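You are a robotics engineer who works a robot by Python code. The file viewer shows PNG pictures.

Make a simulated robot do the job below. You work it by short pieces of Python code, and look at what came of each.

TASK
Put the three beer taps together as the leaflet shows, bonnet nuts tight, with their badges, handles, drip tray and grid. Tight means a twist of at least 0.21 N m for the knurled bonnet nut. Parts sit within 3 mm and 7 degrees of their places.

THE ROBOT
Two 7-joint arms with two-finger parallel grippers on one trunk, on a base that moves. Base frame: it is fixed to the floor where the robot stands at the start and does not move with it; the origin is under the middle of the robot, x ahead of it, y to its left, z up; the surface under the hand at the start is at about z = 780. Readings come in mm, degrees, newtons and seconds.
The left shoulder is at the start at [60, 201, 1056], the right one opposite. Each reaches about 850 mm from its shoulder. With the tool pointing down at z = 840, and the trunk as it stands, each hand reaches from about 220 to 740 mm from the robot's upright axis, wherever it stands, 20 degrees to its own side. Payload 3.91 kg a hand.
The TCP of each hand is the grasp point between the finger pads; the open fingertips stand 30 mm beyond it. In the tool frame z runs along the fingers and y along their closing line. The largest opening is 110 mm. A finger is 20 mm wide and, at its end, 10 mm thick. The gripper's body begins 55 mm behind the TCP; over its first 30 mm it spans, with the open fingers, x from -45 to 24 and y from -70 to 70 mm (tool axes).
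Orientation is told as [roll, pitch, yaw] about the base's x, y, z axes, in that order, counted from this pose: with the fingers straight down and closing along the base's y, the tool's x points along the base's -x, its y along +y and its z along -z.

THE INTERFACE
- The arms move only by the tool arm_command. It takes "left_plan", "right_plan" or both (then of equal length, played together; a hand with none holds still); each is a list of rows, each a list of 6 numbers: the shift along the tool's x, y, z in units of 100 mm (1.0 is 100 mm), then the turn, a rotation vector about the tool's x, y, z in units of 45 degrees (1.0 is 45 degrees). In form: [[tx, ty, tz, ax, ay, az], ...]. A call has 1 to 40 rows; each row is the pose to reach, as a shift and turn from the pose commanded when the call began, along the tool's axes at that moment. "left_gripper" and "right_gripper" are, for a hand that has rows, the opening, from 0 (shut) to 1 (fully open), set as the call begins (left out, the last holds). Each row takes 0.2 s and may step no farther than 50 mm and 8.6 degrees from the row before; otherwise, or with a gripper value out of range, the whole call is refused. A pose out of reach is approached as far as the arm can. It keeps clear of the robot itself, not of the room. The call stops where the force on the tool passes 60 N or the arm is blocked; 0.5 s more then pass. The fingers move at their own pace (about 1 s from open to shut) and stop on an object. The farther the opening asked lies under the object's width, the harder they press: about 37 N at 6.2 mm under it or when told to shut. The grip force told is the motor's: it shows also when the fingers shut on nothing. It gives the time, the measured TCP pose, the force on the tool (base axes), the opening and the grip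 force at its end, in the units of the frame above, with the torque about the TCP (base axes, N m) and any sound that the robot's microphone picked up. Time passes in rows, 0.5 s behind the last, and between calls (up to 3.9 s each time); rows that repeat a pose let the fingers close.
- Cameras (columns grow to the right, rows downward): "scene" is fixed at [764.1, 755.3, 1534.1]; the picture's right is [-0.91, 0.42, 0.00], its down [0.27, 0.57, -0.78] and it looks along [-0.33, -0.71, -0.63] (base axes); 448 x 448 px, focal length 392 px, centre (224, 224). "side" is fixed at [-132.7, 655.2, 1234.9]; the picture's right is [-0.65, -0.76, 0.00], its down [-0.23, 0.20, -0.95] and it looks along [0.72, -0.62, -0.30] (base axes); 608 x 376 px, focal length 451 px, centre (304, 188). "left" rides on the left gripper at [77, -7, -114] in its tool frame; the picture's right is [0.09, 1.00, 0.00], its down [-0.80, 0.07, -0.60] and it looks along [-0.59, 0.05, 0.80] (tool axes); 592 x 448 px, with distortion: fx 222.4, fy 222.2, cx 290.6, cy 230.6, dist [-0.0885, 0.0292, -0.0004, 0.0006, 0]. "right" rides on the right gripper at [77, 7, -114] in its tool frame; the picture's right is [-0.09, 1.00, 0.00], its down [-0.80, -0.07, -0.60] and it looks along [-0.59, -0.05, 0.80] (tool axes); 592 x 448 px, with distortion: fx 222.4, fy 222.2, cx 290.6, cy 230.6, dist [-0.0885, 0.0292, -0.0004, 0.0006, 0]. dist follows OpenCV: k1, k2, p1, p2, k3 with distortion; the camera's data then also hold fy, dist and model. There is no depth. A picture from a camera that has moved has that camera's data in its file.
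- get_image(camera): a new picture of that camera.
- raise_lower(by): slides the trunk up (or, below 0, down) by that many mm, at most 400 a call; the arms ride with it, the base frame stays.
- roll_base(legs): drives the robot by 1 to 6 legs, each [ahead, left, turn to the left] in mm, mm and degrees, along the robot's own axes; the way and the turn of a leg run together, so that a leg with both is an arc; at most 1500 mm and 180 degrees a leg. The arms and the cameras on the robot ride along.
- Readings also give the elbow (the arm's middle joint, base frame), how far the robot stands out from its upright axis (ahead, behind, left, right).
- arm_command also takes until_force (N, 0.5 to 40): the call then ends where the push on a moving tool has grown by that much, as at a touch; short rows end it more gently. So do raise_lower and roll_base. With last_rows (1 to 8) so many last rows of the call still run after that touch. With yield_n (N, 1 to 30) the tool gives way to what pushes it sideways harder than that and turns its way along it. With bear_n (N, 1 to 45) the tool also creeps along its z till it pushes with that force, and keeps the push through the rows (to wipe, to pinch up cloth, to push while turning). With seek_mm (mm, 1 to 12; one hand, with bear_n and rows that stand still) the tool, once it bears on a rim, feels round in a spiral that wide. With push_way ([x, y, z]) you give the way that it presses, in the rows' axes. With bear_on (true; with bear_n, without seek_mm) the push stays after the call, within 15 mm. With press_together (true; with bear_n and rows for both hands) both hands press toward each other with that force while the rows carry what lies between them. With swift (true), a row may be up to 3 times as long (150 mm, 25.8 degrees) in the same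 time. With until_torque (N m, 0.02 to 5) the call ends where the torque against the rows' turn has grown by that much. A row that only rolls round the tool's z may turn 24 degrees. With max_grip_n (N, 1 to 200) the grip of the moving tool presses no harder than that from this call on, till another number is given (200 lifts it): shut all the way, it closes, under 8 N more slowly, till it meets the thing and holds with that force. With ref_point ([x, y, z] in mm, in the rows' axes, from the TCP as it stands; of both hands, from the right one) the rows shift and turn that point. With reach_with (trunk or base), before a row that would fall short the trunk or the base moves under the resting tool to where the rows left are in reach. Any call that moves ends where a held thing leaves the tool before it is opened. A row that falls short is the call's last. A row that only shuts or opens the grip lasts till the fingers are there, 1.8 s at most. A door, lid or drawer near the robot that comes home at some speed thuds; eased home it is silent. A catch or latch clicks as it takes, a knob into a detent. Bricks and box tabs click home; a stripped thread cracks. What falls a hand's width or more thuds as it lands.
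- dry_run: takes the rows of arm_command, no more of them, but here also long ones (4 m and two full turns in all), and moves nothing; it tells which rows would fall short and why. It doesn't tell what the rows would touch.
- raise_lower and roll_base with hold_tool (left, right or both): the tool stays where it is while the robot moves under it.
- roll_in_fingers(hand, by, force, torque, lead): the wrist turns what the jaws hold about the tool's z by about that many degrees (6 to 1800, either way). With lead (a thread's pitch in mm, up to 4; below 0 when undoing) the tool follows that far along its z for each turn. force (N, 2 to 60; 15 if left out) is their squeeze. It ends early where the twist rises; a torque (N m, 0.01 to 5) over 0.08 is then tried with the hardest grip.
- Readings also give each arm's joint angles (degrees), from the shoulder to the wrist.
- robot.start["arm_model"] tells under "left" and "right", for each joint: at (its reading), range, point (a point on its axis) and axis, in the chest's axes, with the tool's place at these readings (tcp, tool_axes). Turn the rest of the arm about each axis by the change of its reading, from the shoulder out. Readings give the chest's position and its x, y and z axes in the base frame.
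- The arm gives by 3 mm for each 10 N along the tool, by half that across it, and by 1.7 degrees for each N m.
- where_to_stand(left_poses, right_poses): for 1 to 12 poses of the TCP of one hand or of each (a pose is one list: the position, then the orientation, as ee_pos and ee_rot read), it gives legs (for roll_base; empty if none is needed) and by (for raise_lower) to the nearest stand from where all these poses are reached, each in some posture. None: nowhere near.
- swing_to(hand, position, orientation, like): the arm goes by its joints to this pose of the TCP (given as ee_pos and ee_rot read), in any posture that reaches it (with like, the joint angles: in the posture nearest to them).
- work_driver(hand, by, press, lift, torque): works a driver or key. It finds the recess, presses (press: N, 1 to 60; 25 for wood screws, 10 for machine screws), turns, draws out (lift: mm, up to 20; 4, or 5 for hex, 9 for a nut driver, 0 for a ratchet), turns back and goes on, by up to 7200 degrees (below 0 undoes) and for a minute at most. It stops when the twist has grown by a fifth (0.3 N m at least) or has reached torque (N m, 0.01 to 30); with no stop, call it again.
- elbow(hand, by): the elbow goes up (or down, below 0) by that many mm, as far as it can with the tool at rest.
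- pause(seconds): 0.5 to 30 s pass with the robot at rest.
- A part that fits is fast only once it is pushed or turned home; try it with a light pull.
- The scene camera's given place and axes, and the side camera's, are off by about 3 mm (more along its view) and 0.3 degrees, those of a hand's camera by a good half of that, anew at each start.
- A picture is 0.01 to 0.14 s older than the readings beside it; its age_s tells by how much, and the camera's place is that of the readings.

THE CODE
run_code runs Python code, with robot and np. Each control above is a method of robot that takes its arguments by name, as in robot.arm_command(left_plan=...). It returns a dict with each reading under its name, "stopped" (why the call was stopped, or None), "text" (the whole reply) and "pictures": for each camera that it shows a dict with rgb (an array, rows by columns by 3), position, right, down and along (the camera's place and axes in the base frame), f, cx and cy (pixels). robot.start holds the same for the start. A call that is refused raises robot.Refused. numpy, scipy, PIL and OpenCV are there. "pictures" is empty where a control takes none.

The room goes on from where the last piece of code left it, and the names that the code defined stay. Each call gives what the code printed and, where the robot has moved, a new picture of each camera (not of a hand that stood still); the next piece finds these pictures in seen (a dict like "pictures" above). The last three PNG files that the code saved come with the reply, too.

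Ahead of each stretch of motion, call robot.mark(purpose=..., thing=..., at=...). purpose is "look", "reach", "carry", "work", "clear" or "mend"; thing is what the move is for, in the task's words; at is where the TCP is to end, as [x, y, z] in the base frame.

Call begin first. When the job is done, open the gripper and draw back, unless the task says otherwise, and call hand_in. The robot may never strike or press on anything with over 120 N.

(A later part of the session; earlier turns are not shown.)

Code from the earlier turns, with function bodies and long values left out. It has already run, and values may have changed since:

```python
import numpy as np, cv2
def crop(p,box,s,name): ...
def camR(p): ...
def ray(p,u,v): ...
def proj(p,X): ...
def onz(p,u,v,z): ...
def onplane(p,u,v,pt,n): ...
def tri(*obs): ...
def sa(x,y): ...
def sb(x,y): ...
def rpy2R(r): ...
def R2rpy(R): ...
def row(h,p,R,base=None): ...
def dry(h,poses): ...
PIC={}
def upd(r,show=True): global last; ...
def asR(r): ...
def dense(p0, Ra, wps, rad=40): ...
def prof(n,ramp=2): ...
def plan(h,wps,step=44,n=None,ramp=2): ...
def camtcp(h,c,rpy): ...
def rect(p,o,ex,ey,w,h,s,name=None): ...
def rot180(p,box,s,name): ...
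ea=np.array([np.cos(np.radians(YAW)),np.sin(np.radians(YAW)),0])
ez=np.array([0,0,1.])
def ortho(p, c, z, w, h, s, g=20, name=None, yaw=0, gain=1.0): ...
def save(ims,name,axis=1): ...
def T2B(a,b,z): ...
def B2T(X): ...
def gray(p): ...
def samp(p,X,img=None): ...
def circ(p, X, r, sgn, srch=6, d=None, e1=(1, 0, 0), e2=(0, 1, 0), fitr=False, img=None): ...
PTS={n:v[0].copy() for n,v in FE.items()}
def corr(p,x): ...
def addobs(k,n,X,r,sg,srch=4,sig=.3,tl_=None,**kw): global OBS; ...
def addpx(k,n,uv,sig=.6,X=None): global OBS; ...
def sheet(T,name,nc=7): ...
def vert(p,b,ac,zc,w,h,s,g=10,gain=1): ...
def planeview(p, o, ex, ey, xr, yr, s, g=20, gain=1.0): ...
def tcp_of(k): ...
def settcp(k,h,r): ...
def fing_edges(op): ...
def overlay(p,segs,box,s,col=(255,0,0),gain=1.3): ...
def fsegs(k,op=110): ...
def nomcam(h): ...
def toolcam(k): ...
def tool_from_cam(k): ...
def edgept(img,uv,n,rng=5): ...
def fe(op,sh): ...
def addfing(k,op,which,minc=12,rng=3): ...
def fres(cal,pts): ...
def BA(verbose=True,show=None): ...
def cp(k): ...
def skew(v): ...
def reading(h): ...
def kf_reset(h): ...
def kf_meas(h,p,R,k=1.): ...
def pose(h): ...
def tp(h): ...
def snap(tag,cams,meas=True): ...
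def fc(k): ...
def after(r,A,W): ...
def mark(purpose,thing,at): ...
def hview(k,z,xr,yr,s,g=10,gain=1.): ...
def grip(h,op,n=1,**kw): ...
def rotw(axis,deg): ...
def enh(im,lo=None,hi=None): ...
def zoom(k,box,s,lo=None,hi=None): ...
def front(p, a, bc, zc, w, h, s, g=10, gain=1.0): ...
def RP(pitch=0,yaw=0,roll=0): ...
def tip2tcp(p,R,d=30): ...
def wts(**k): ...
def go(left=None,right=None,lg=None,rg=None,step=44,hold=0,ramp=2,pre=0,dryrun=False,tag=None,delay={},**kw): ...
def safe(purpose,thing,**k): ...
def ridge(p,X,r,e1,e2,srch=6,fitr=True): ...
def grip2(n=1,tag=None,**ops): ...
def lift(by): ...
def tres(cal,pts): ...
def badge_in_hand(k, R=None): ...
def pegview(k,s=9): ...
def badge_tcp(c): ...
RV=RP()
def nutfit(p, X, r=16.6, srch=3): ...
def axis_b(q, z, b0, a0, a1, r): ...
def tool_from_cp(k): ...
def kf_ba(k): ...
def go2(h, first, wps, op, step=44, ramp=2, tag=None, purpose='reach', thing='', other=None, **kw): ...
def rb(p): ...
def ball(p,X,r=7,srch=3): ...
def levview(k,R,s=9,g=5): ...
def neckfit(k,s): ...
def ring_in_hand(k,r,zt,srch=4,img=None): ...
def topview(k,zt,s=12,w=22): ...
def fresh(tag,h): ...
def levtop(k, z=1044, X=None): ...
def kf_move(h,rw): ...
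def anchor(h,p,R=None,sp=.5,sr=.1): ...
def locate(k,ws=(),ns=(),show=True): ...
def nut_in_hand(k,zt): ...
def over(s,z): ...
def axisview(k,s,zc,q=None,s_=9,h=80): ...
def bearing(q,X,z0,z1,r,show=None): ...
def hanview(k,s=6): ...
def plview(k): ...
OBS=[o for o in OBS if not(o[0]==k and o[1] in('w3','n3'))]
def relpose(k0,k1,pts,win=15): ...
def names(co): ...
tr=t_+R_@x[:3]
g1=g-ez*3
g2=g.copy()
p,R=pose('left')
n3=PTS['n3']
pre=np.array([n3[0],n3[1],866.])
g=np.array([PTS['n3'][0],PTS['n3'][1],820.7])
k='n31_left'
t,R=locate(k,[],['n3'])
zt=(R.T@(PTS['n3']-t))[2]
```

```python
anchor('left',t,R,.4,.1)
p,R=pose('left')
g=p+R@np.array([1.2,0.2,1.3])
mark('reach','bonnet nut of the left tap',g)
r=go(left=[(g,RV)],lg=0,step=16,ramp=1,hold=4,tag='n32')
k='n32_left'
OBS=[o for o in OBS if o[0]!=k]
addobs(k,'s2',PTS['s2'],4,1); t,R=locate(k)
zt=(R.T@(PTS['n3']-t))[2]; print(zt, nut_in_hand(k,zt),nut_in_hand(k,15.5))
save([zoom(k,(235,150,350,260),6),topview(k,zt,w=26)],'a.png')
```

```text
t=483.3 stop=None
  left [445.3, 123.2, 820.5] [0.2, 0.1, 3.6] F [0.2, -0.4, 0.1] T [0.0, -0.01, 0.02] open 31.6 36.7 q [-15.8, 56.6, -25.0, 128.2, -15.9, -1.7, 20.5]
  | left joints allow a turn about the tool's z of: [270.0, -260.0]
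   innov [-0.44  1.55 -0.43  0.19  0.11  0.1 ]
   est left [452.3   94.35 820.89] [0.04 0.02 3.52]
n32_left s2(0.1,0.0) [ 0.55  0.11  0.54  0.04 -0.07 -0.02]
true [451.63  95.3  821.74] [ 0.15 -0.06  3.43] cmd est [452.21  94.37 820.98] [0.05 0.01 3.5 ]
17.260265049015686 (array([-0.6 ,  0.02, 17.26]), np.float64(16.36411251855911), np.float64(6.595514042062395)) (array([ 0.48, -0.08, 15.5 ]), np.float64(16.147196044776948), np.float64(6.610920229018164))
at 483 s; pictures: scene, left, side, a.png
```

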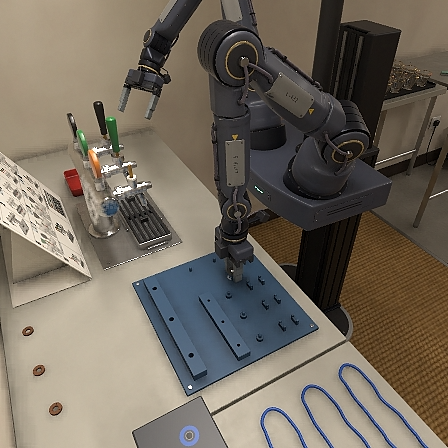

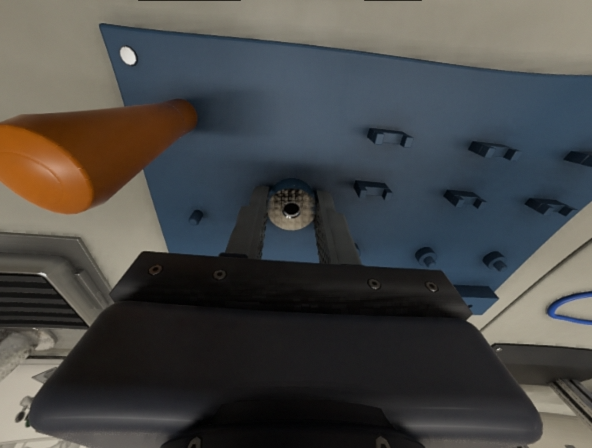

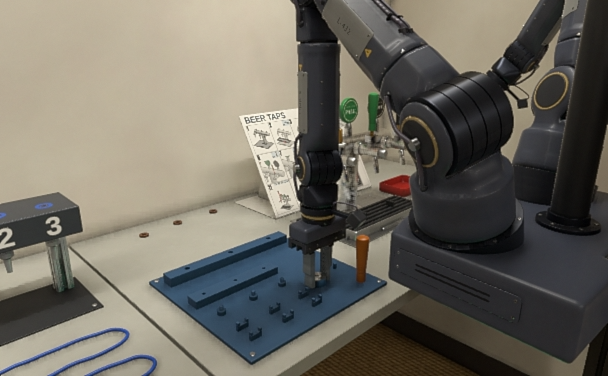

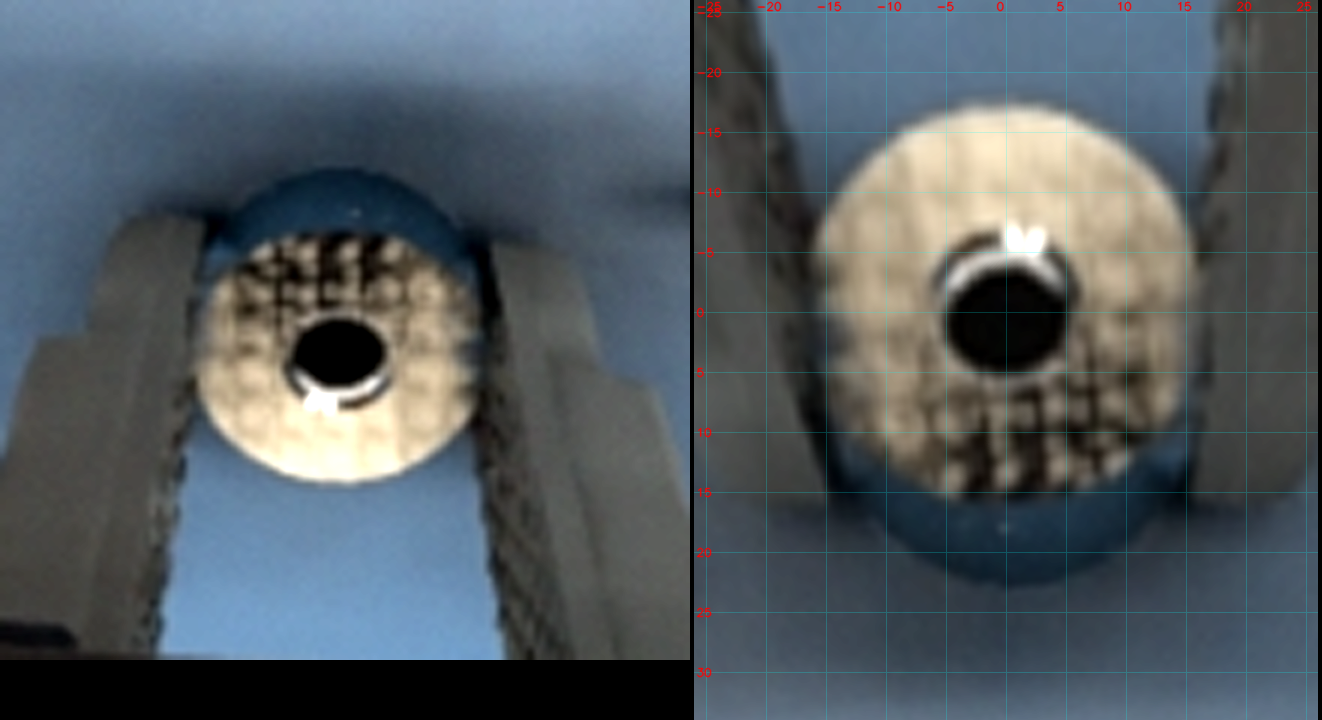

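```python
anchor('left',t,R,.5,.1)
p,R=pose('left')
hov=over('L',1114)-0.3*ea
r=safe('carry','bonnet nut of the left tap',left=[(p+ez*75+ea*3,RV),(T2B(510,30,1015),RV),(T2B(598,-112,1128),RV),(hov+ez*22,RV),(hov,RV)],step=32,ramp=4,tag='n33')
k='n33_left'
tl=[]
addobs(k,'s4',PTS['s4'],4,1,srch=7,tl_=tl); addobs(k,'s3',PTS['s3'],4,1,srch=7,sig=.6,tl_=tl)
t,R=locate(k)
zt=t[2]-1007; print(zt,ring_in_hand(k,12,zt), R.T@(over('L',1007)-t))
save(tl+[topview(k,16.8,w=22),topview(k,zt,w=22),topview(k,t[2]-1043.5,w=15,s=14)],'a.png')
```

```text
20 rows: every row is in reach
t=487.7 stop=None
  left [620.0, -107.5, 1112.5] [0.3, 0.1, 3.6] F [0.1, -0.1, -0.7] T [0.01, 0.02, -0.01] open 31.6 37.0 q [-42.6, 47.5, -17.3, 70.9, -5.0, 73.2, 34.8]
  | left joints allow a turn about the tool's z of: [230.0, -170.0]
   innov [ 1.63  0.55 -1.5   0.29  0.12  0.1 ]
   est left [ 611.28 -145.7  1113.41] [0.07 0.06 3.55]
n33_left s4(0.1,-0.1) s3(0.2,-0.1) [ 0.19 -0.14 -0.14 -0.06 -0.1  -0.  ]
true [ 613.27 -146.25 1113.75] [0.18 0.08 3.4 ] cmd est [ 611.64 -145.89 1113.38] [0.08 0.08 3.53]
106.74520733859072 (array([  1.49,   1.03, 106.75]), np.float64(12.140913025743998), np.float64(15.822634043291464)) [  2.2    0.3  106.75]
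at 488 s; pictures: scene, left, side, a.png
```

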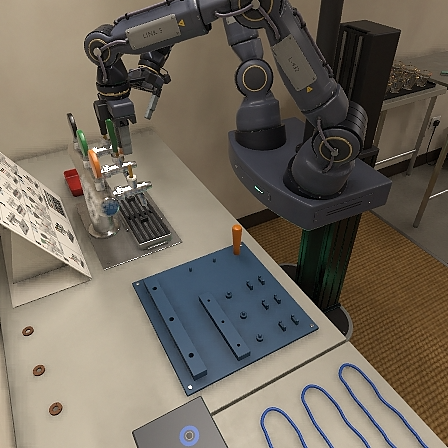

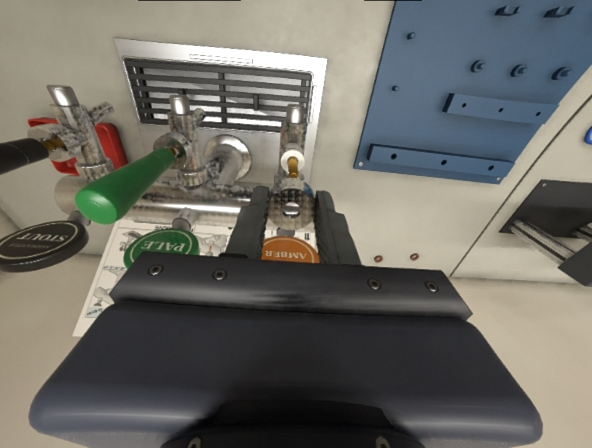

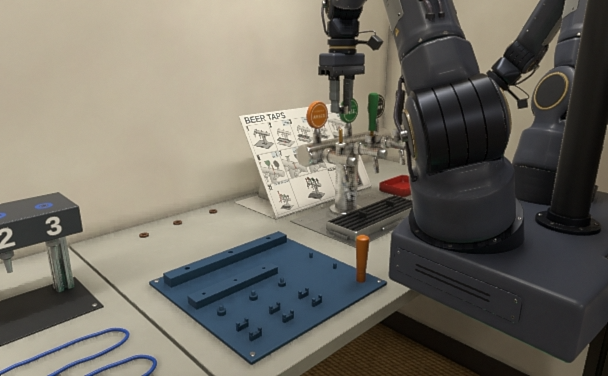

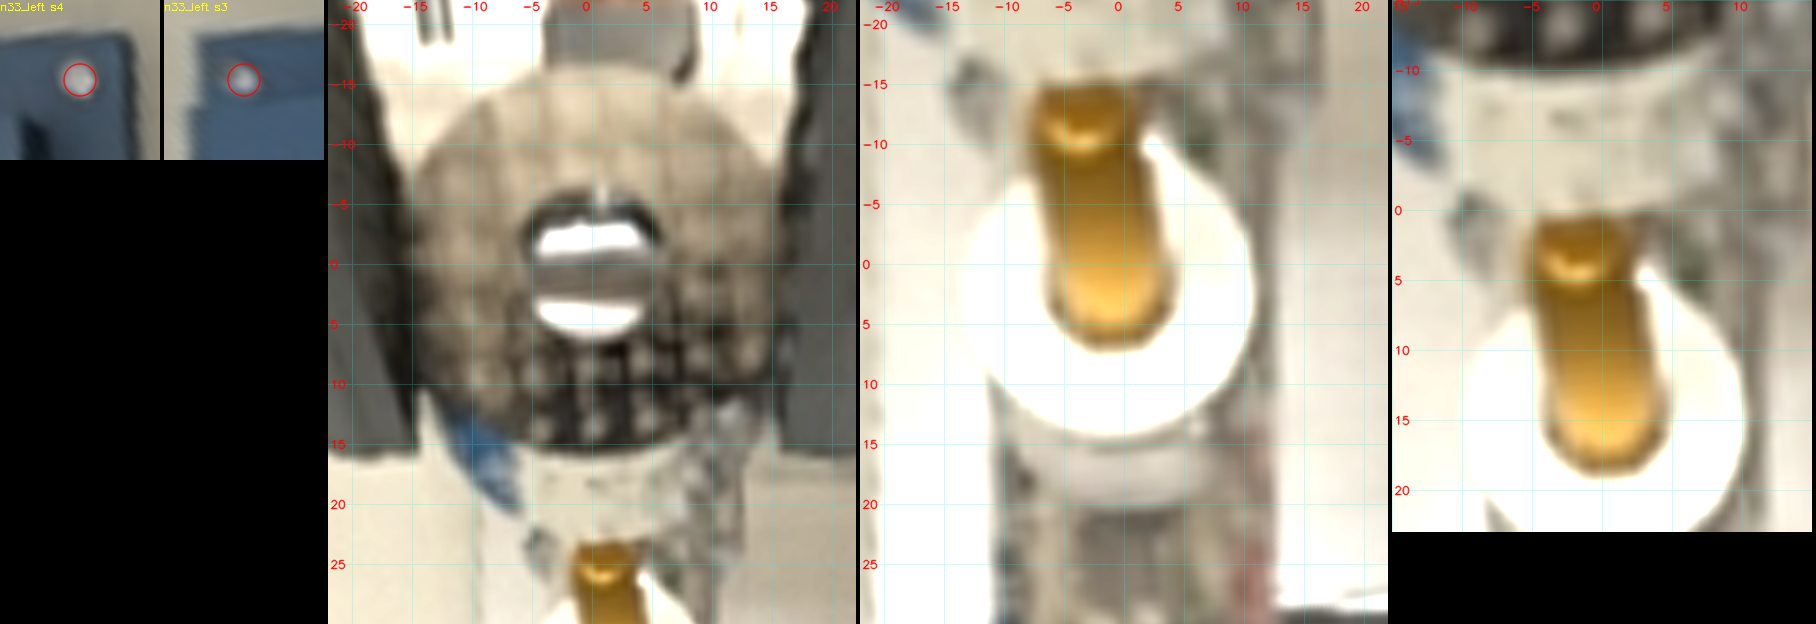

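```python
anchor('left',t,R,.5,.1)
p,R=pose('left')
w=p+R@np.array([2.2,0.8,zt]); print(B2T(w))
g=w-RV@np.array([-0.3,0,0]); g[2]=1066
mark('carry','bonnet nut of the left tap',g)
r=go(left=[(g+ez*24,RV),(g,RV)],step=12,ramp=3,tag='n34')
k='n34_left'
addobs(k,'s4',PTS['s4'],4,1,srch=7); addobs(k,'s3',PTS['s3'],4,1,srch=7,sig=.6)
t,R=locate(k); zt=t[2]-1007; print(R.T@(over('L',1007)-t))
save([zoom(k,(235,130,350,260),5),topview(k,16.8,w=22),topview(k,zt,w=22)],'a.png')
```

```text
[ 610.92 -145.11 1007.01]
t=489.3 stop=None
  left [618.2, -106.6, 1064.9] [0.2, 0.1, 4.0] F [0.0, 0.8, -1.6] T [0.01, 0.02, -0.02] open 31.2 37.3 q [-41.7, 49.7, -17.2, 76.3, -4.9, 65.4, 35.4]
  | left joints allow a turn about the tool's z of: [230.0, -170.0]
   innov [-0.14  0.96 -1.1   0.19  0.11  0.5 ]
   est left [ 610.59 -144.95 1065.86] [0.04 0.02 3.6 ]
n34_left s4(0.1,-0.0) s3(-0.0,0.0) [ 0.15 -0.01 -0.05 -0.01 -0.05 -0.01]
true [ 609.17 -144.95 1065.04] [0.25 0.09 3.89] cmd est [ 610.43 -144.97 1065.76] [0.07 0.03 3.65]
[-1.84 -0.92 58.04]
at 489 s; pictures: scene, left, side, a.png
```

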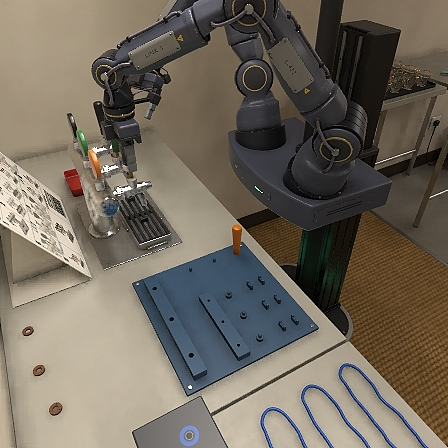

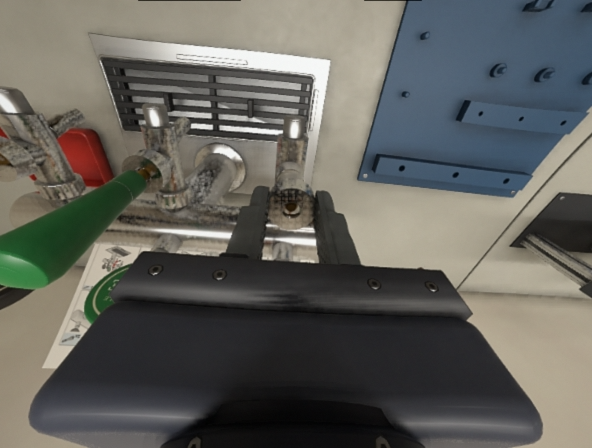

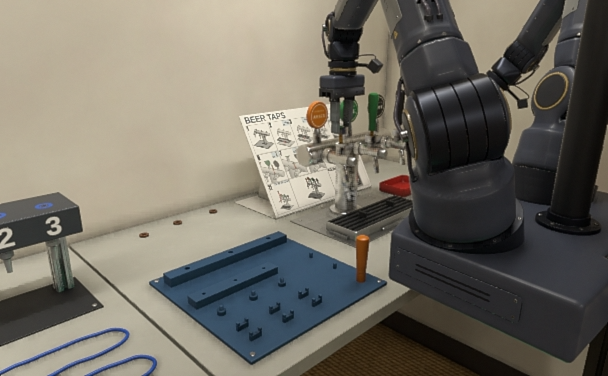

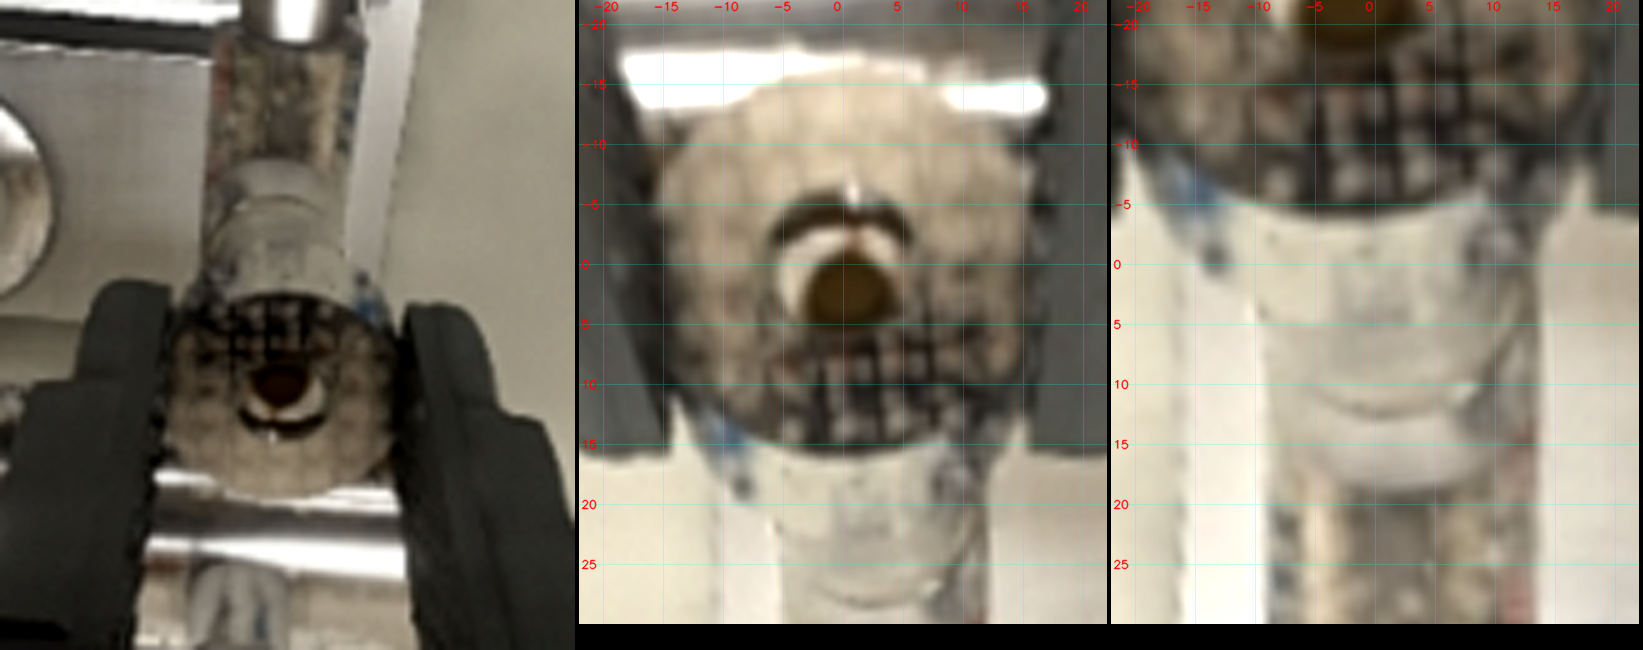

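```python
anchor('left',t,R,.5,.1)
p,R=pose('left')
g=p+R@np.array([-1.2,-0.5,0]); g1=g-ez*8; g2=g.copy(); g2[2]=1024
mark('carry','bonnet nut of the left tap',g2)
r=go(left=[(g1,RV),(g2,RV)],step=5,ramp=2,until_force=6,tag='n35')
k='n35_left'
addobs(k,'s4',PTS['s4'],4,1,srch=7); addobs(k,'s3',PTS['s3'],4,1,srch=7,sig=.6)
t,R=locate(k); print(R.T@(over('L',1007)-t))
ptsL2=[(84,60,812),(305,84,812),(105,125,812),(305,138,812),(160,104,812),(249,110,812),(68,28,787),(334,57,787),(438,28,795),(416,93,795),(521,64,795),(576,68,795),(411,175,808),(468,180,808),(371,183,789),(285,126,975),(305,128,975),(140,114,975),(122,116,975),(170,127,945),(152,216,985)]
x,rs,fl=relpose('w25_left',k,ptsL2); print(np.round(x,2),np.abs(rs).max(1).round(1))
save([zoom(k,(235,110,350,260),5),zoom('w25_left',(235,110,350,260),5)],'a.png')
```

```text
t=491.9 stop=stopped in row 10 (left hand): the force on the tool changed by as much as was asked; the commanded pose now lies on the row's line, as far along as the tool got
  left [618.7, -107.5, 1032.2] [-0.3, 0.1, 3.5] F [0.5, 1.6, 0.7] T [0.03, 0.04, 0.0] open 31.2 37.0 q [-40.4, 52.2, -16.7, 78.4, -4.8, 60.5, 34.9]
  | left joints allow a turn about the tool's z of: [240.0, -170.0] | stopped in row 10 (left hand): the force on the tool changed by as much as was asked; the commanded pose now lies on the row's line, as far along as the tool got
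   est left [ 610.98 -145.07 1032.2 ] [-0.3  0.1  3.5]
n35_left s4(-0.0,-0.1) s3(-0.1,-0.1) [-0.06 -0.22 -0.01 -0.06  0.02  0.04]
true [ 608.89 -146.07 1033.62] [-0.24  0.02  3.39] cmd est [ 610.08 -145.51 1033.01] [-0.25  0.03  3.43]
[-2.04  0.58 26.61]
[ 0.22 -0.68  0.74  0.33  0.29 -0.  ] [0.1 0.1 0.1 0.4 0.1 0.1 0.1 0.2 0.  0.1 0.1 0.  0.  0.1 0.1 0.2 0.3 0.1 0.1 0.4 0.3]
at 492 s; pictures: scene, left, side, a.png
```

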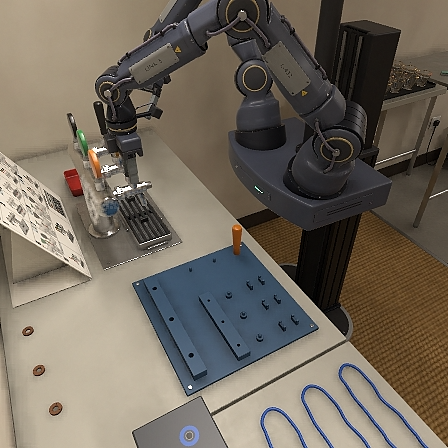

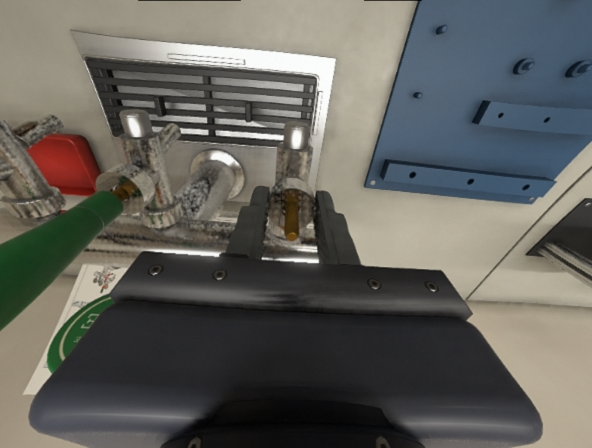

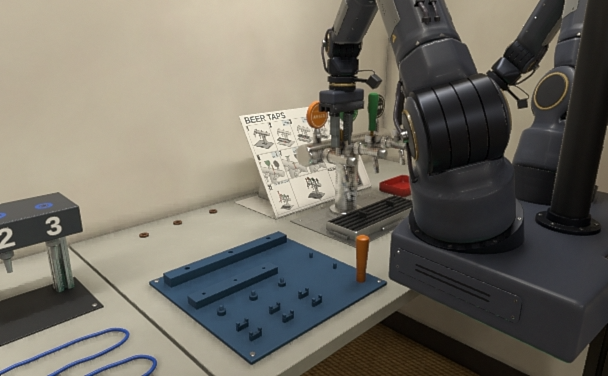

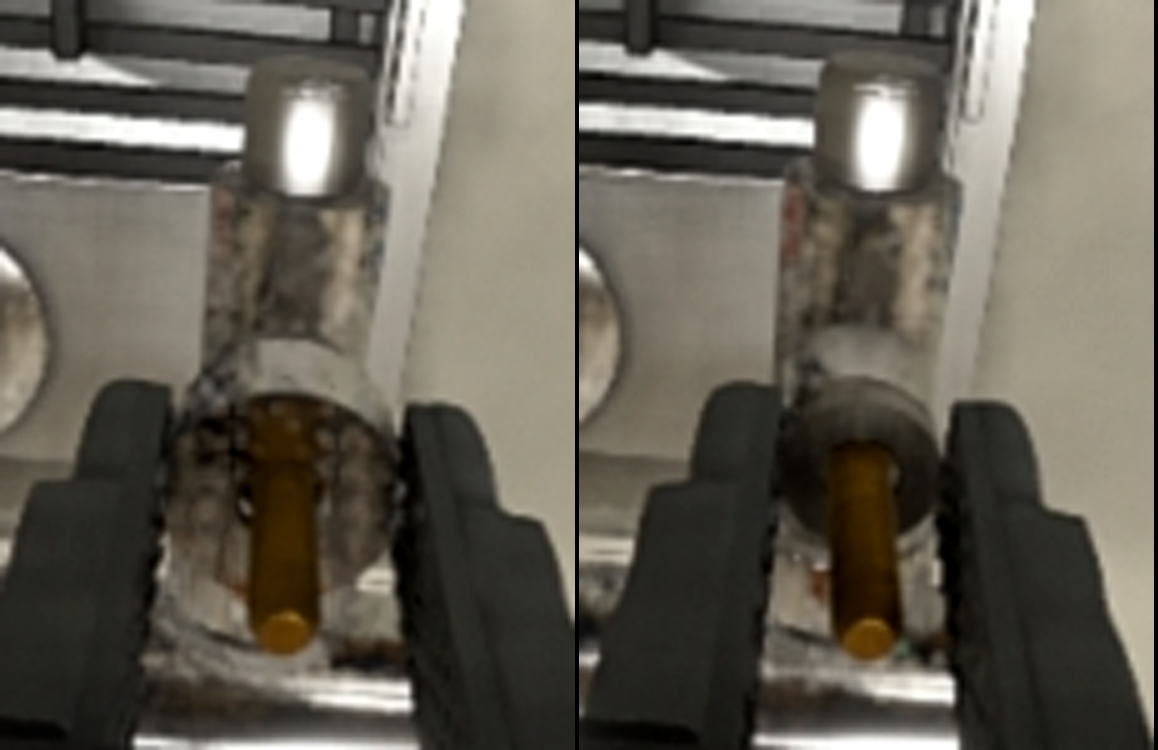

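```python
p,R=pose('left')
mark('work','bonnet nut of the left tap',p-ez*4)
r=upd(robot.roll_in_fingers(hand='left',by=1440,force=15,torque=0.3,lead=1.5),show=['left'])
kf_reset('left'); snap('n36',['left','side','scene'])
print(tp('left'))
k='n36_left'
t,Rt=PIC[k]['tcp']
save([zoom(k,(235,130,350,260),5),topview(k,t[2]-1011,w=22)],'a.png')
```

```text
t=555.8 stop=None
  left [618.5, -108.0, 1026.4] [0.0, -0.6, 142.6] F [-0.6, 0.3, 0.4] T [0.0, -0.02, 0.0] open 48.0 0.1 q [-12.0, 56.0, 31.4, 78.2, -45.1, 71.5, -160.7]
  | fingers rolled: 1120.0 | strokes: 7
(array([ 610.86, -145.81, 1026.35]), array([ -0.08,  -0.64, 142.65]))
at 556 s; pictures: scene, left, side, a.png
```

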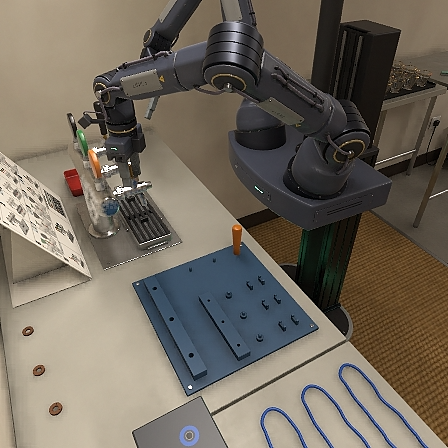

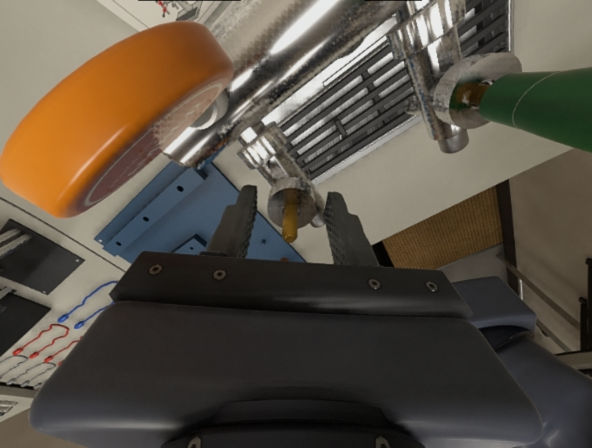

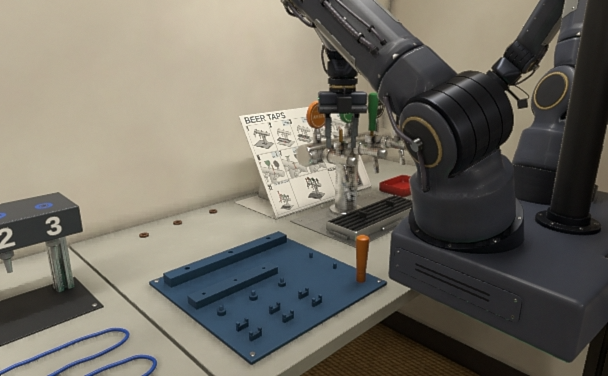

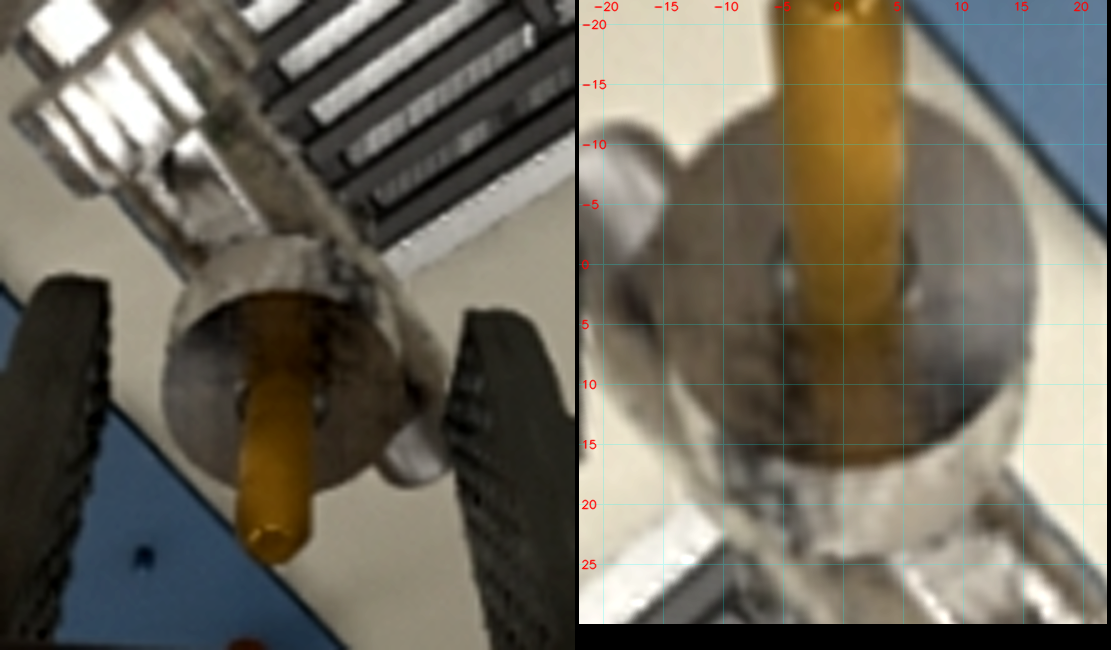

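```python
p,R=pose('left')
mark('work','bonnet nut of the left tap',p-ez*1)
r=upd(robot.roll_in_fingers(hand='left',by=720,force=15,torque=0.3,lead=1.5),show=['left'])
kf_reset('left'); snap('n37',['left','side','scene'])
print(tp('left'))
k='n37_left'
t,Rt=PIC[k]['tcp']
save([zoom(k,(235,130,350,260),5),topview(k,t[2]-1011,w=22)],'a.png')
```

```text
t=591.4 stop=the twist at the wrist rose to the torque asked for
  left [617.8, -107.7, 1028.7] [-0.3, 0.5, -82.5] F [0.4, -0.3, -0.4] T [-0.02, -0.02, 0.0] open 49.5 0.1 q [-27.5, 51.8, 4.8, 78.1, -23.7, 63.4, -38.6]
  | fingers rolled: 223.0 | strokes: 4 | stopped: the twist at the wrist rose to the torque asked for
(array([ 610.16, -145.56, 1028.4 ]), array([ -0.27,   0.46, -82.53]))
at 591 s; pictures: scene, left, side, a.png
```

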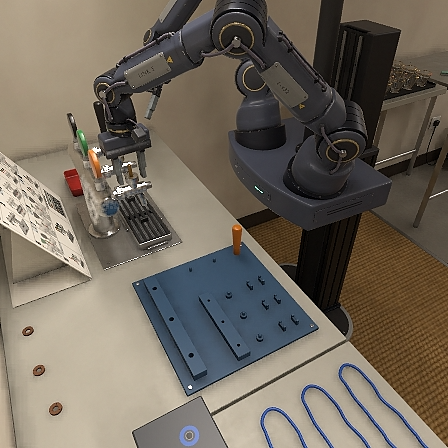

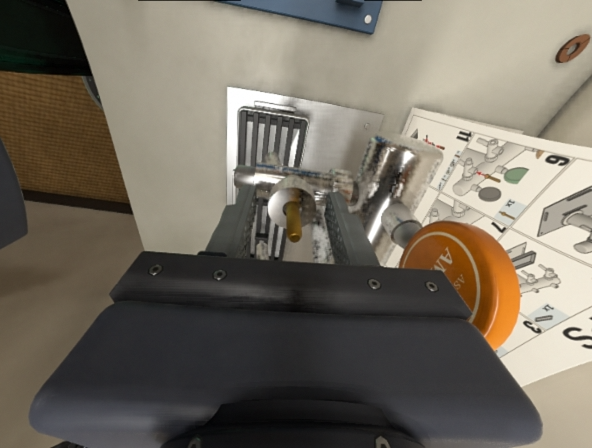

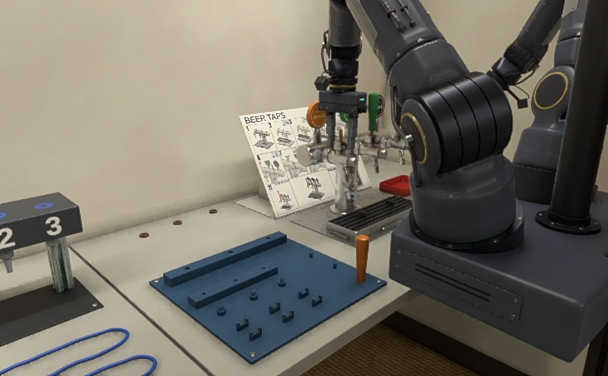

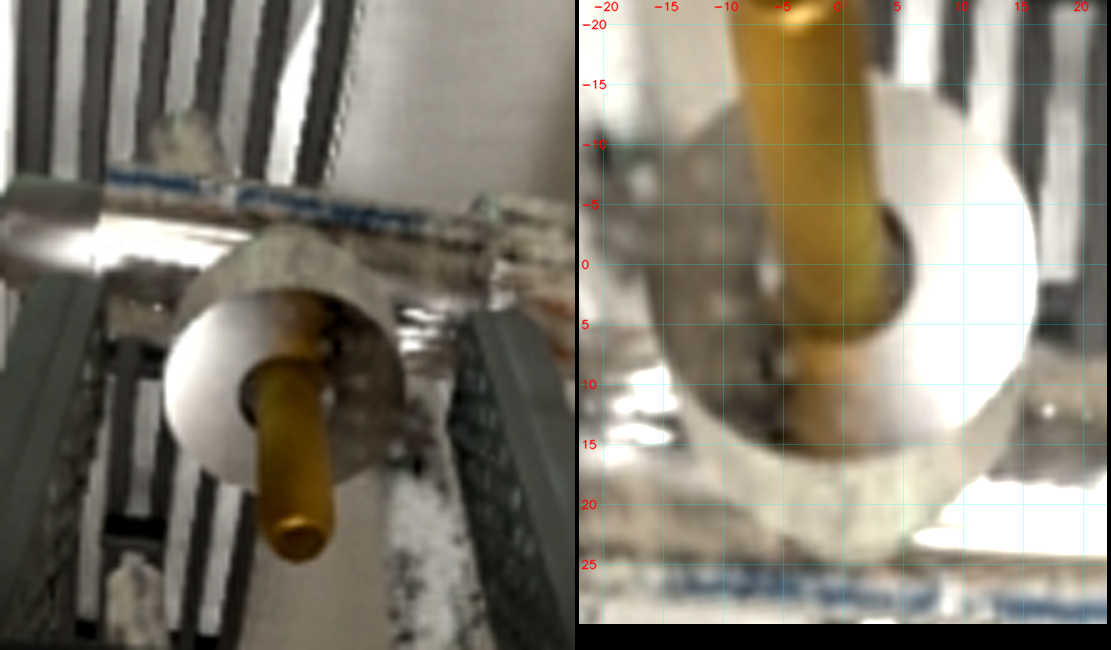

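```python
p,R=pose('left')
ho=T2B(400.7,24.7,927)
r=safe('reach','orange handle',left=[(p+ez*56-ea*6,RP(0,-82)),(T2B(540,-95,1085),RP(0,-48)),(T2B(420,8,1000),RP(0,-4)),(ho+ez*28,RV),(ho,RV)],lg=48,step=36,ramp=3,tag='h20')
k='h20_left'
print(proj(cp(k),np.array([PTS[n] for n in('s1','s2','s3','s4')])))
addobs(k,'s2',PTS['s2'],4,1,srch=6); t,R=locate(k)
q=toolcam(k); img=q['rgb'].astype(float); gi=img[...,0]-img[...,2]
zt=t[2]-877
c,rr,sc=ring_in_hand(k,12.6,zt,srch=8,img=gi); print(c,rr,B2T(t+R@c))
save([topview(k,zt),zoom(k,(250,125,330,225),6)],'a.png')
```

```text
20 rows: every row is in reach
t=595.8 stop=None
  left [396.5, 47.2, 926.2] [-0.3, -0.1, 3.4] F [0.5, -0.2, -0.3] T [-0.02, -0.01, -0.01] open 48.6 0.1 q [-38.6, 36.9, -22.5, 139.1, -22.9, 13.8, 45.3]
  | left joints allow a turn about the tool's z of: [260.0, -220.0]
   innov [-1.94 -1.92 -0.8  -0.29 -0.12 -0.1 ]
   est left [399.96  23.88 926.44] [-0.12 -0.02  3.52]
[[543.37 157.77]
 [273.58 127.42]
 [425.57 309.2 ]
 [266.75 302.12]]
h20_left s2(0.1,0.1) [ 0.21  0.37  0.18  0.07 -0.04 -0.01]
true [399.22  23.07 927.14] [-0.2  -0.21  3.44] cmd est [399.64  23.56 926.51] [-0.15 -0.04  3.52]
[-0.72  1.13 50.14] 13.153220661162901 [400.13  24.02 877.  ]
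at 596 s; pictures: scene, left, side, a.png
```

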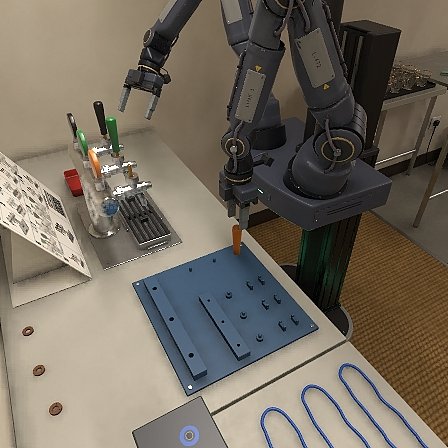

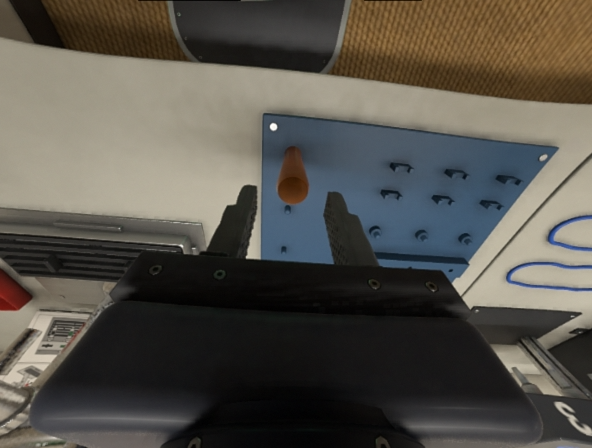

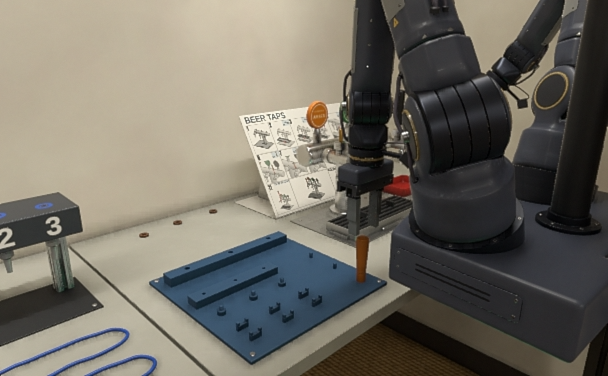

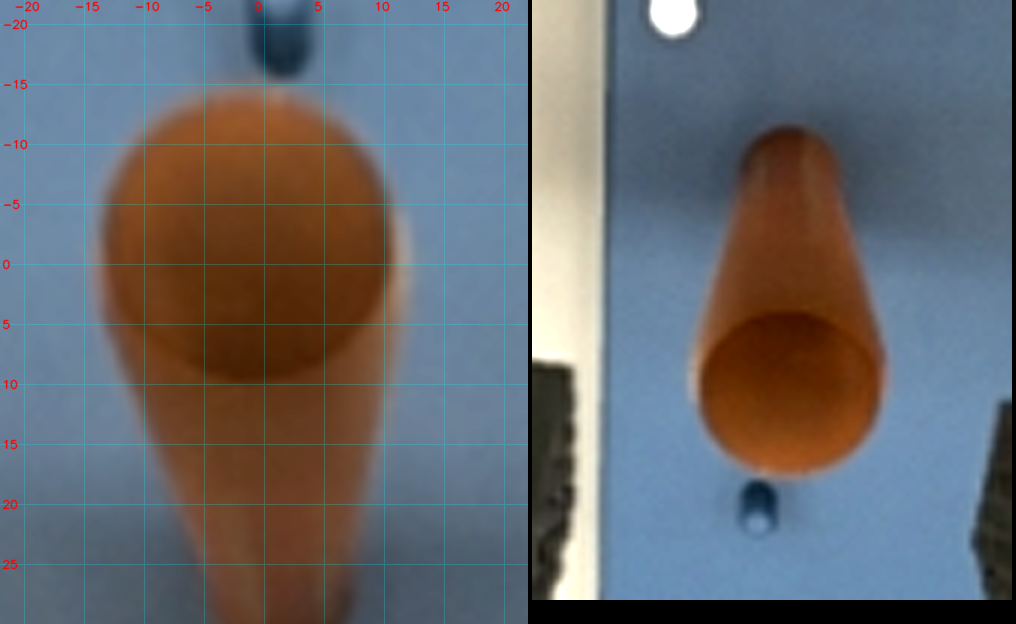

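```python
anchor('left',t,R,.4,.1)
g=T2B(400.4,24.3,867.3)
r=safe('reach','orange handle',left=[(g+ez*30,RV),(g,RV)],lg=40,step=18,ramp=3,tag='h21')
k='h21_left'
addobs(k,'s2',PTS['s2'],4,1,srch=6); t,R=locate(k)
save([hanview(k,4),hanview('h13_left',4),planeview(toolcam(k),[0,0,t[2]-789],[0,-1,0],[1,0,0],(-14,14),(-10,18),14,2,1.5)],'a.png')
```

```text
6 rows: every row is in reach
t=597.4 stop=None
  left [399.8, 49.1, 865.6] [-0.2, 0.0, 3.4] F [-0.6, 0.0, -1.1] T [0.01, -0.01, 0.01] open 40.5 0.0 q [-35.9, 52.6, -24.0, 137.2, -22.7, -0.6, 45.7]
  | left joints allow a turn about the tool's z of: [360.0, -310.0]
   innov [ 1.63  0.4  -1.7  -0.2  -0.01 -0.1 ]
   est left [400.55  24.29 867.15] [-0.04 -0.01  3.48]
h21_left s2(0.0,0.1) [ 0.06  0.27  0.11  0.04 -0.01  0.  ]
true [400.19  24.13 868.88] [-0.17 -0.17  3.47] cmd est [400.51  24.25 867.28] [-0.06 -0.03  3.48]
at 597 s; pictures: scene, left, side, a.png
```

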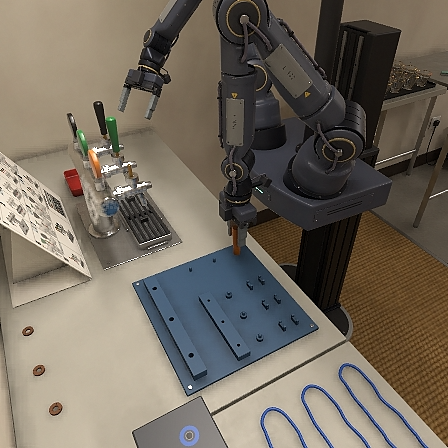

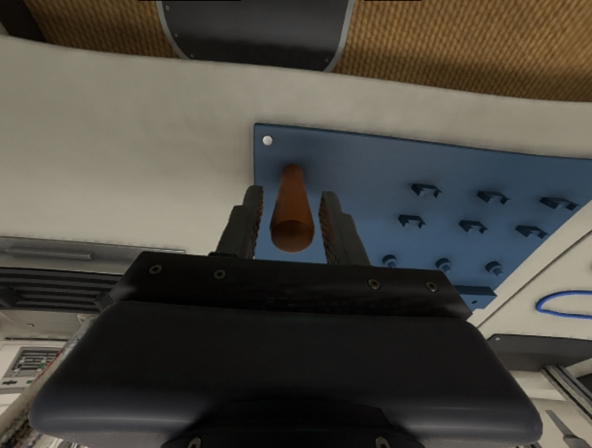

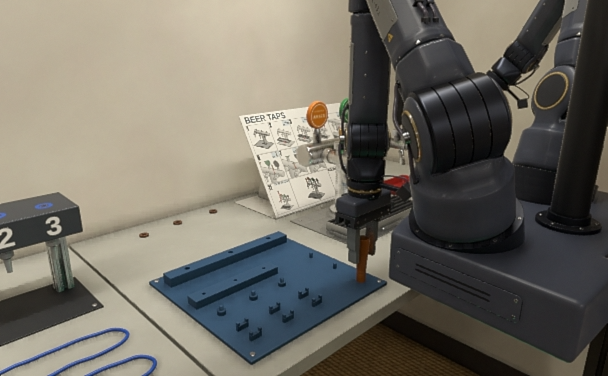

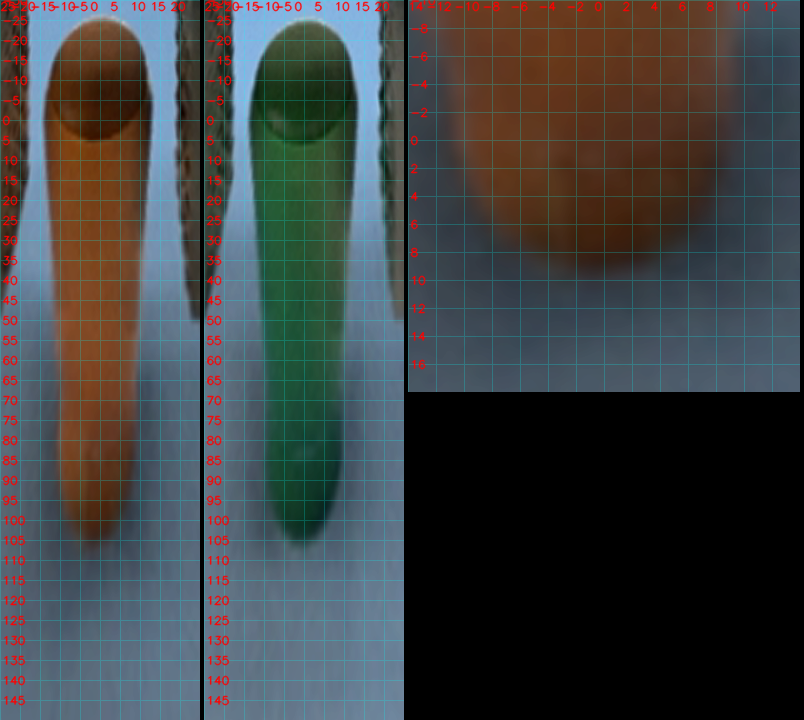

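```python
p,R=pose('left')
mark('reach','orange handle',p)
r=grip2(left=0,tag='h22')
k='h22_left'
addobs(k,'s2',PTS['s2'],4,1,srch=6); t,R=locate(k)
save([hanview('h14_left',4),hanview(k,4),planeview(toolcam(k),[0,0,79.5],[0,-1,0],[1,0,0],(-14,14),(-10,18),14,2,1.5)],'a.png')
```

```text
t=598.1 stop=None
  left [398.1, 48.3, 867.3] [-0.2, 0.0, 3.4] F [-0.5, -0.6, 1.0] T [0.02, -0.02, 0.02] open 25.1 36.5 q [-36.0, 52.5, -23.9, 137.2, -22.7, -0.3, 45.7]
  | left joints allow a turn about the tool's z of: [360.0, -310.0]
h22_left s2(0.2,-0.0) [ 0.77 -0.13  0.01 -0.02 -0.08 -0.03]
true [400.6   23.32 868.82] [ 0.   -0.01  3.5 ] cmd est [400.54  24.1  867.4 ] [-0.07 -0.03  3.48]
at 598 s; pictures: scene, left, side, a.png
```

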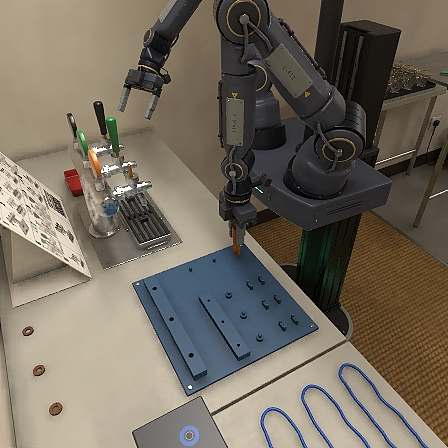

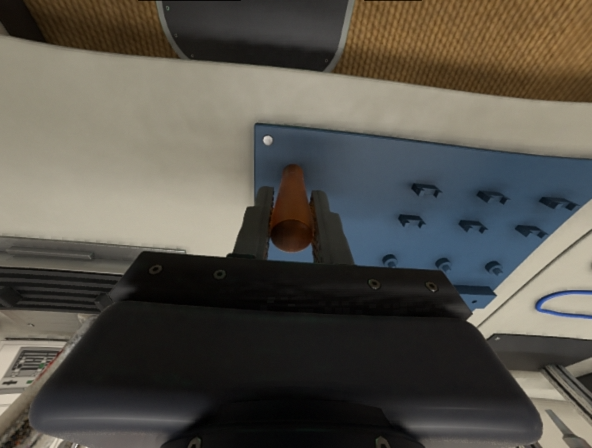

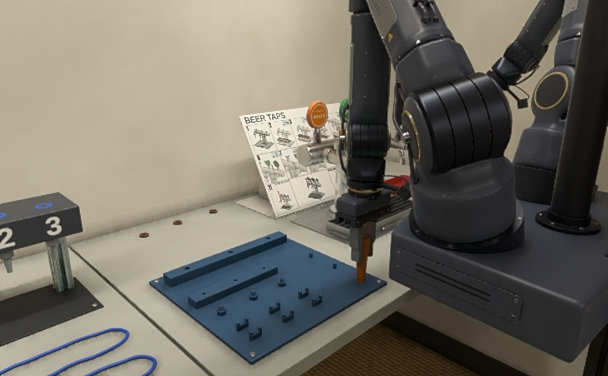

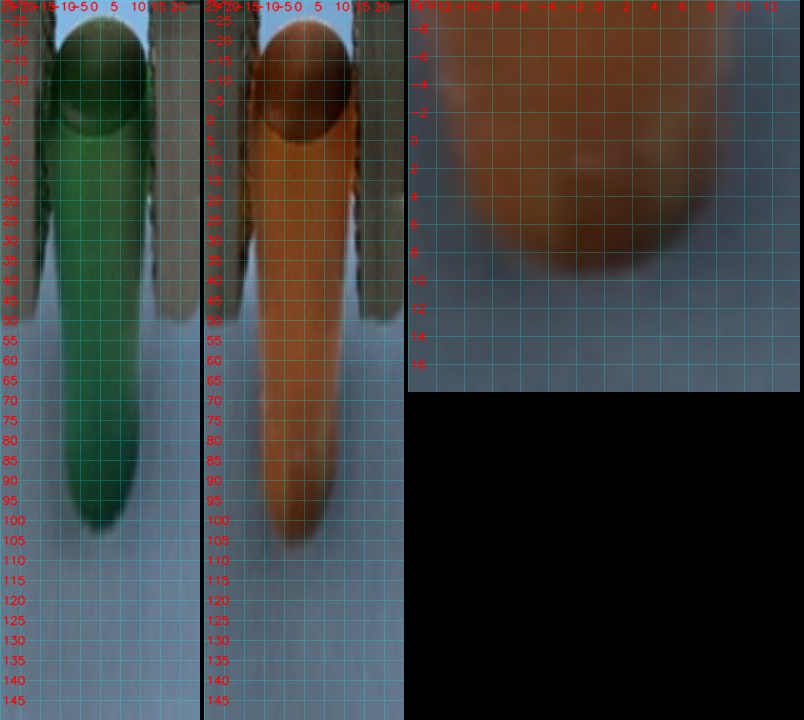

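```python
anchor('left',t,R,.5,.1)
p,R=pose('left')
hov=over('L',1154)-RV@np.array([0.2,0.9,0])-0.8*ea
r=safe('carry','orange handle',left=[(p+ez*65,RV),(T2B(465,-25,1070),RV),(T2B(590,-130,1170),RV),(hov+ez*18,RV),(hov,RV)],step=32,ramp=4,tag='h23')
k='h23_left'
addobs(k,'s4',PTS['s4'],4,1,srch=7); addobs(k,'s3',PTS['s3'],4,1,srch=7,sig=.6)
t,R=locate(k); zr=t[2]-1043.5; print(zr,R.T@(over('L',1011)-t))
q=toolcam(k)
save([hanview(k,4),planeview(q,[0,0,79.5],[0,-1,0],[1,0,0],(-14,14),(-10,22),14,2,1.5),planeview(q,[0,0,zr],[0,-1,0],[1,0,0],(-14,14),(-10,22),14,2,1.2),topview(k,t[2]-1011,w=22,s=10)],'a.png')
```

```text
19 rows: every row is in reach
t=602.4 stop=None
  left [621.6, -106.1, 1149.0] [-0.2, 0.2, 3.6] F [0.3, 0.7, -0.2] T [0.02, -0.02, 0.0] open 25.0 37.0 q [-40.3, 45.1, -11.9, 67.1, -8.7, 79.1, 36.8]
  | left joints allow a turn about the tool's z of: [230.0, -170.0]
  !! off plan left [ 3.47  2.87 -5.  ]
   est left [ 613.96 -143.85 1149.  ] [-0.2  0.2  3.6]
h23_left s4(0.1,-0.1) s3(0.1,0.2) [ 0.1  -0.04 -0.07 -0.02 -0.05 -0.02]
true [ 613.36 -144.23 1150.5 ] [-0.03  0.17  3.5 ] cmd est [ 613.72 -144.14 1149.75] [-0.14  0.17  3.54]
107.00332011143428 [  2.02  -1.31 139.51]
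at 602 s; pictures: scene, left, side, a.png
```

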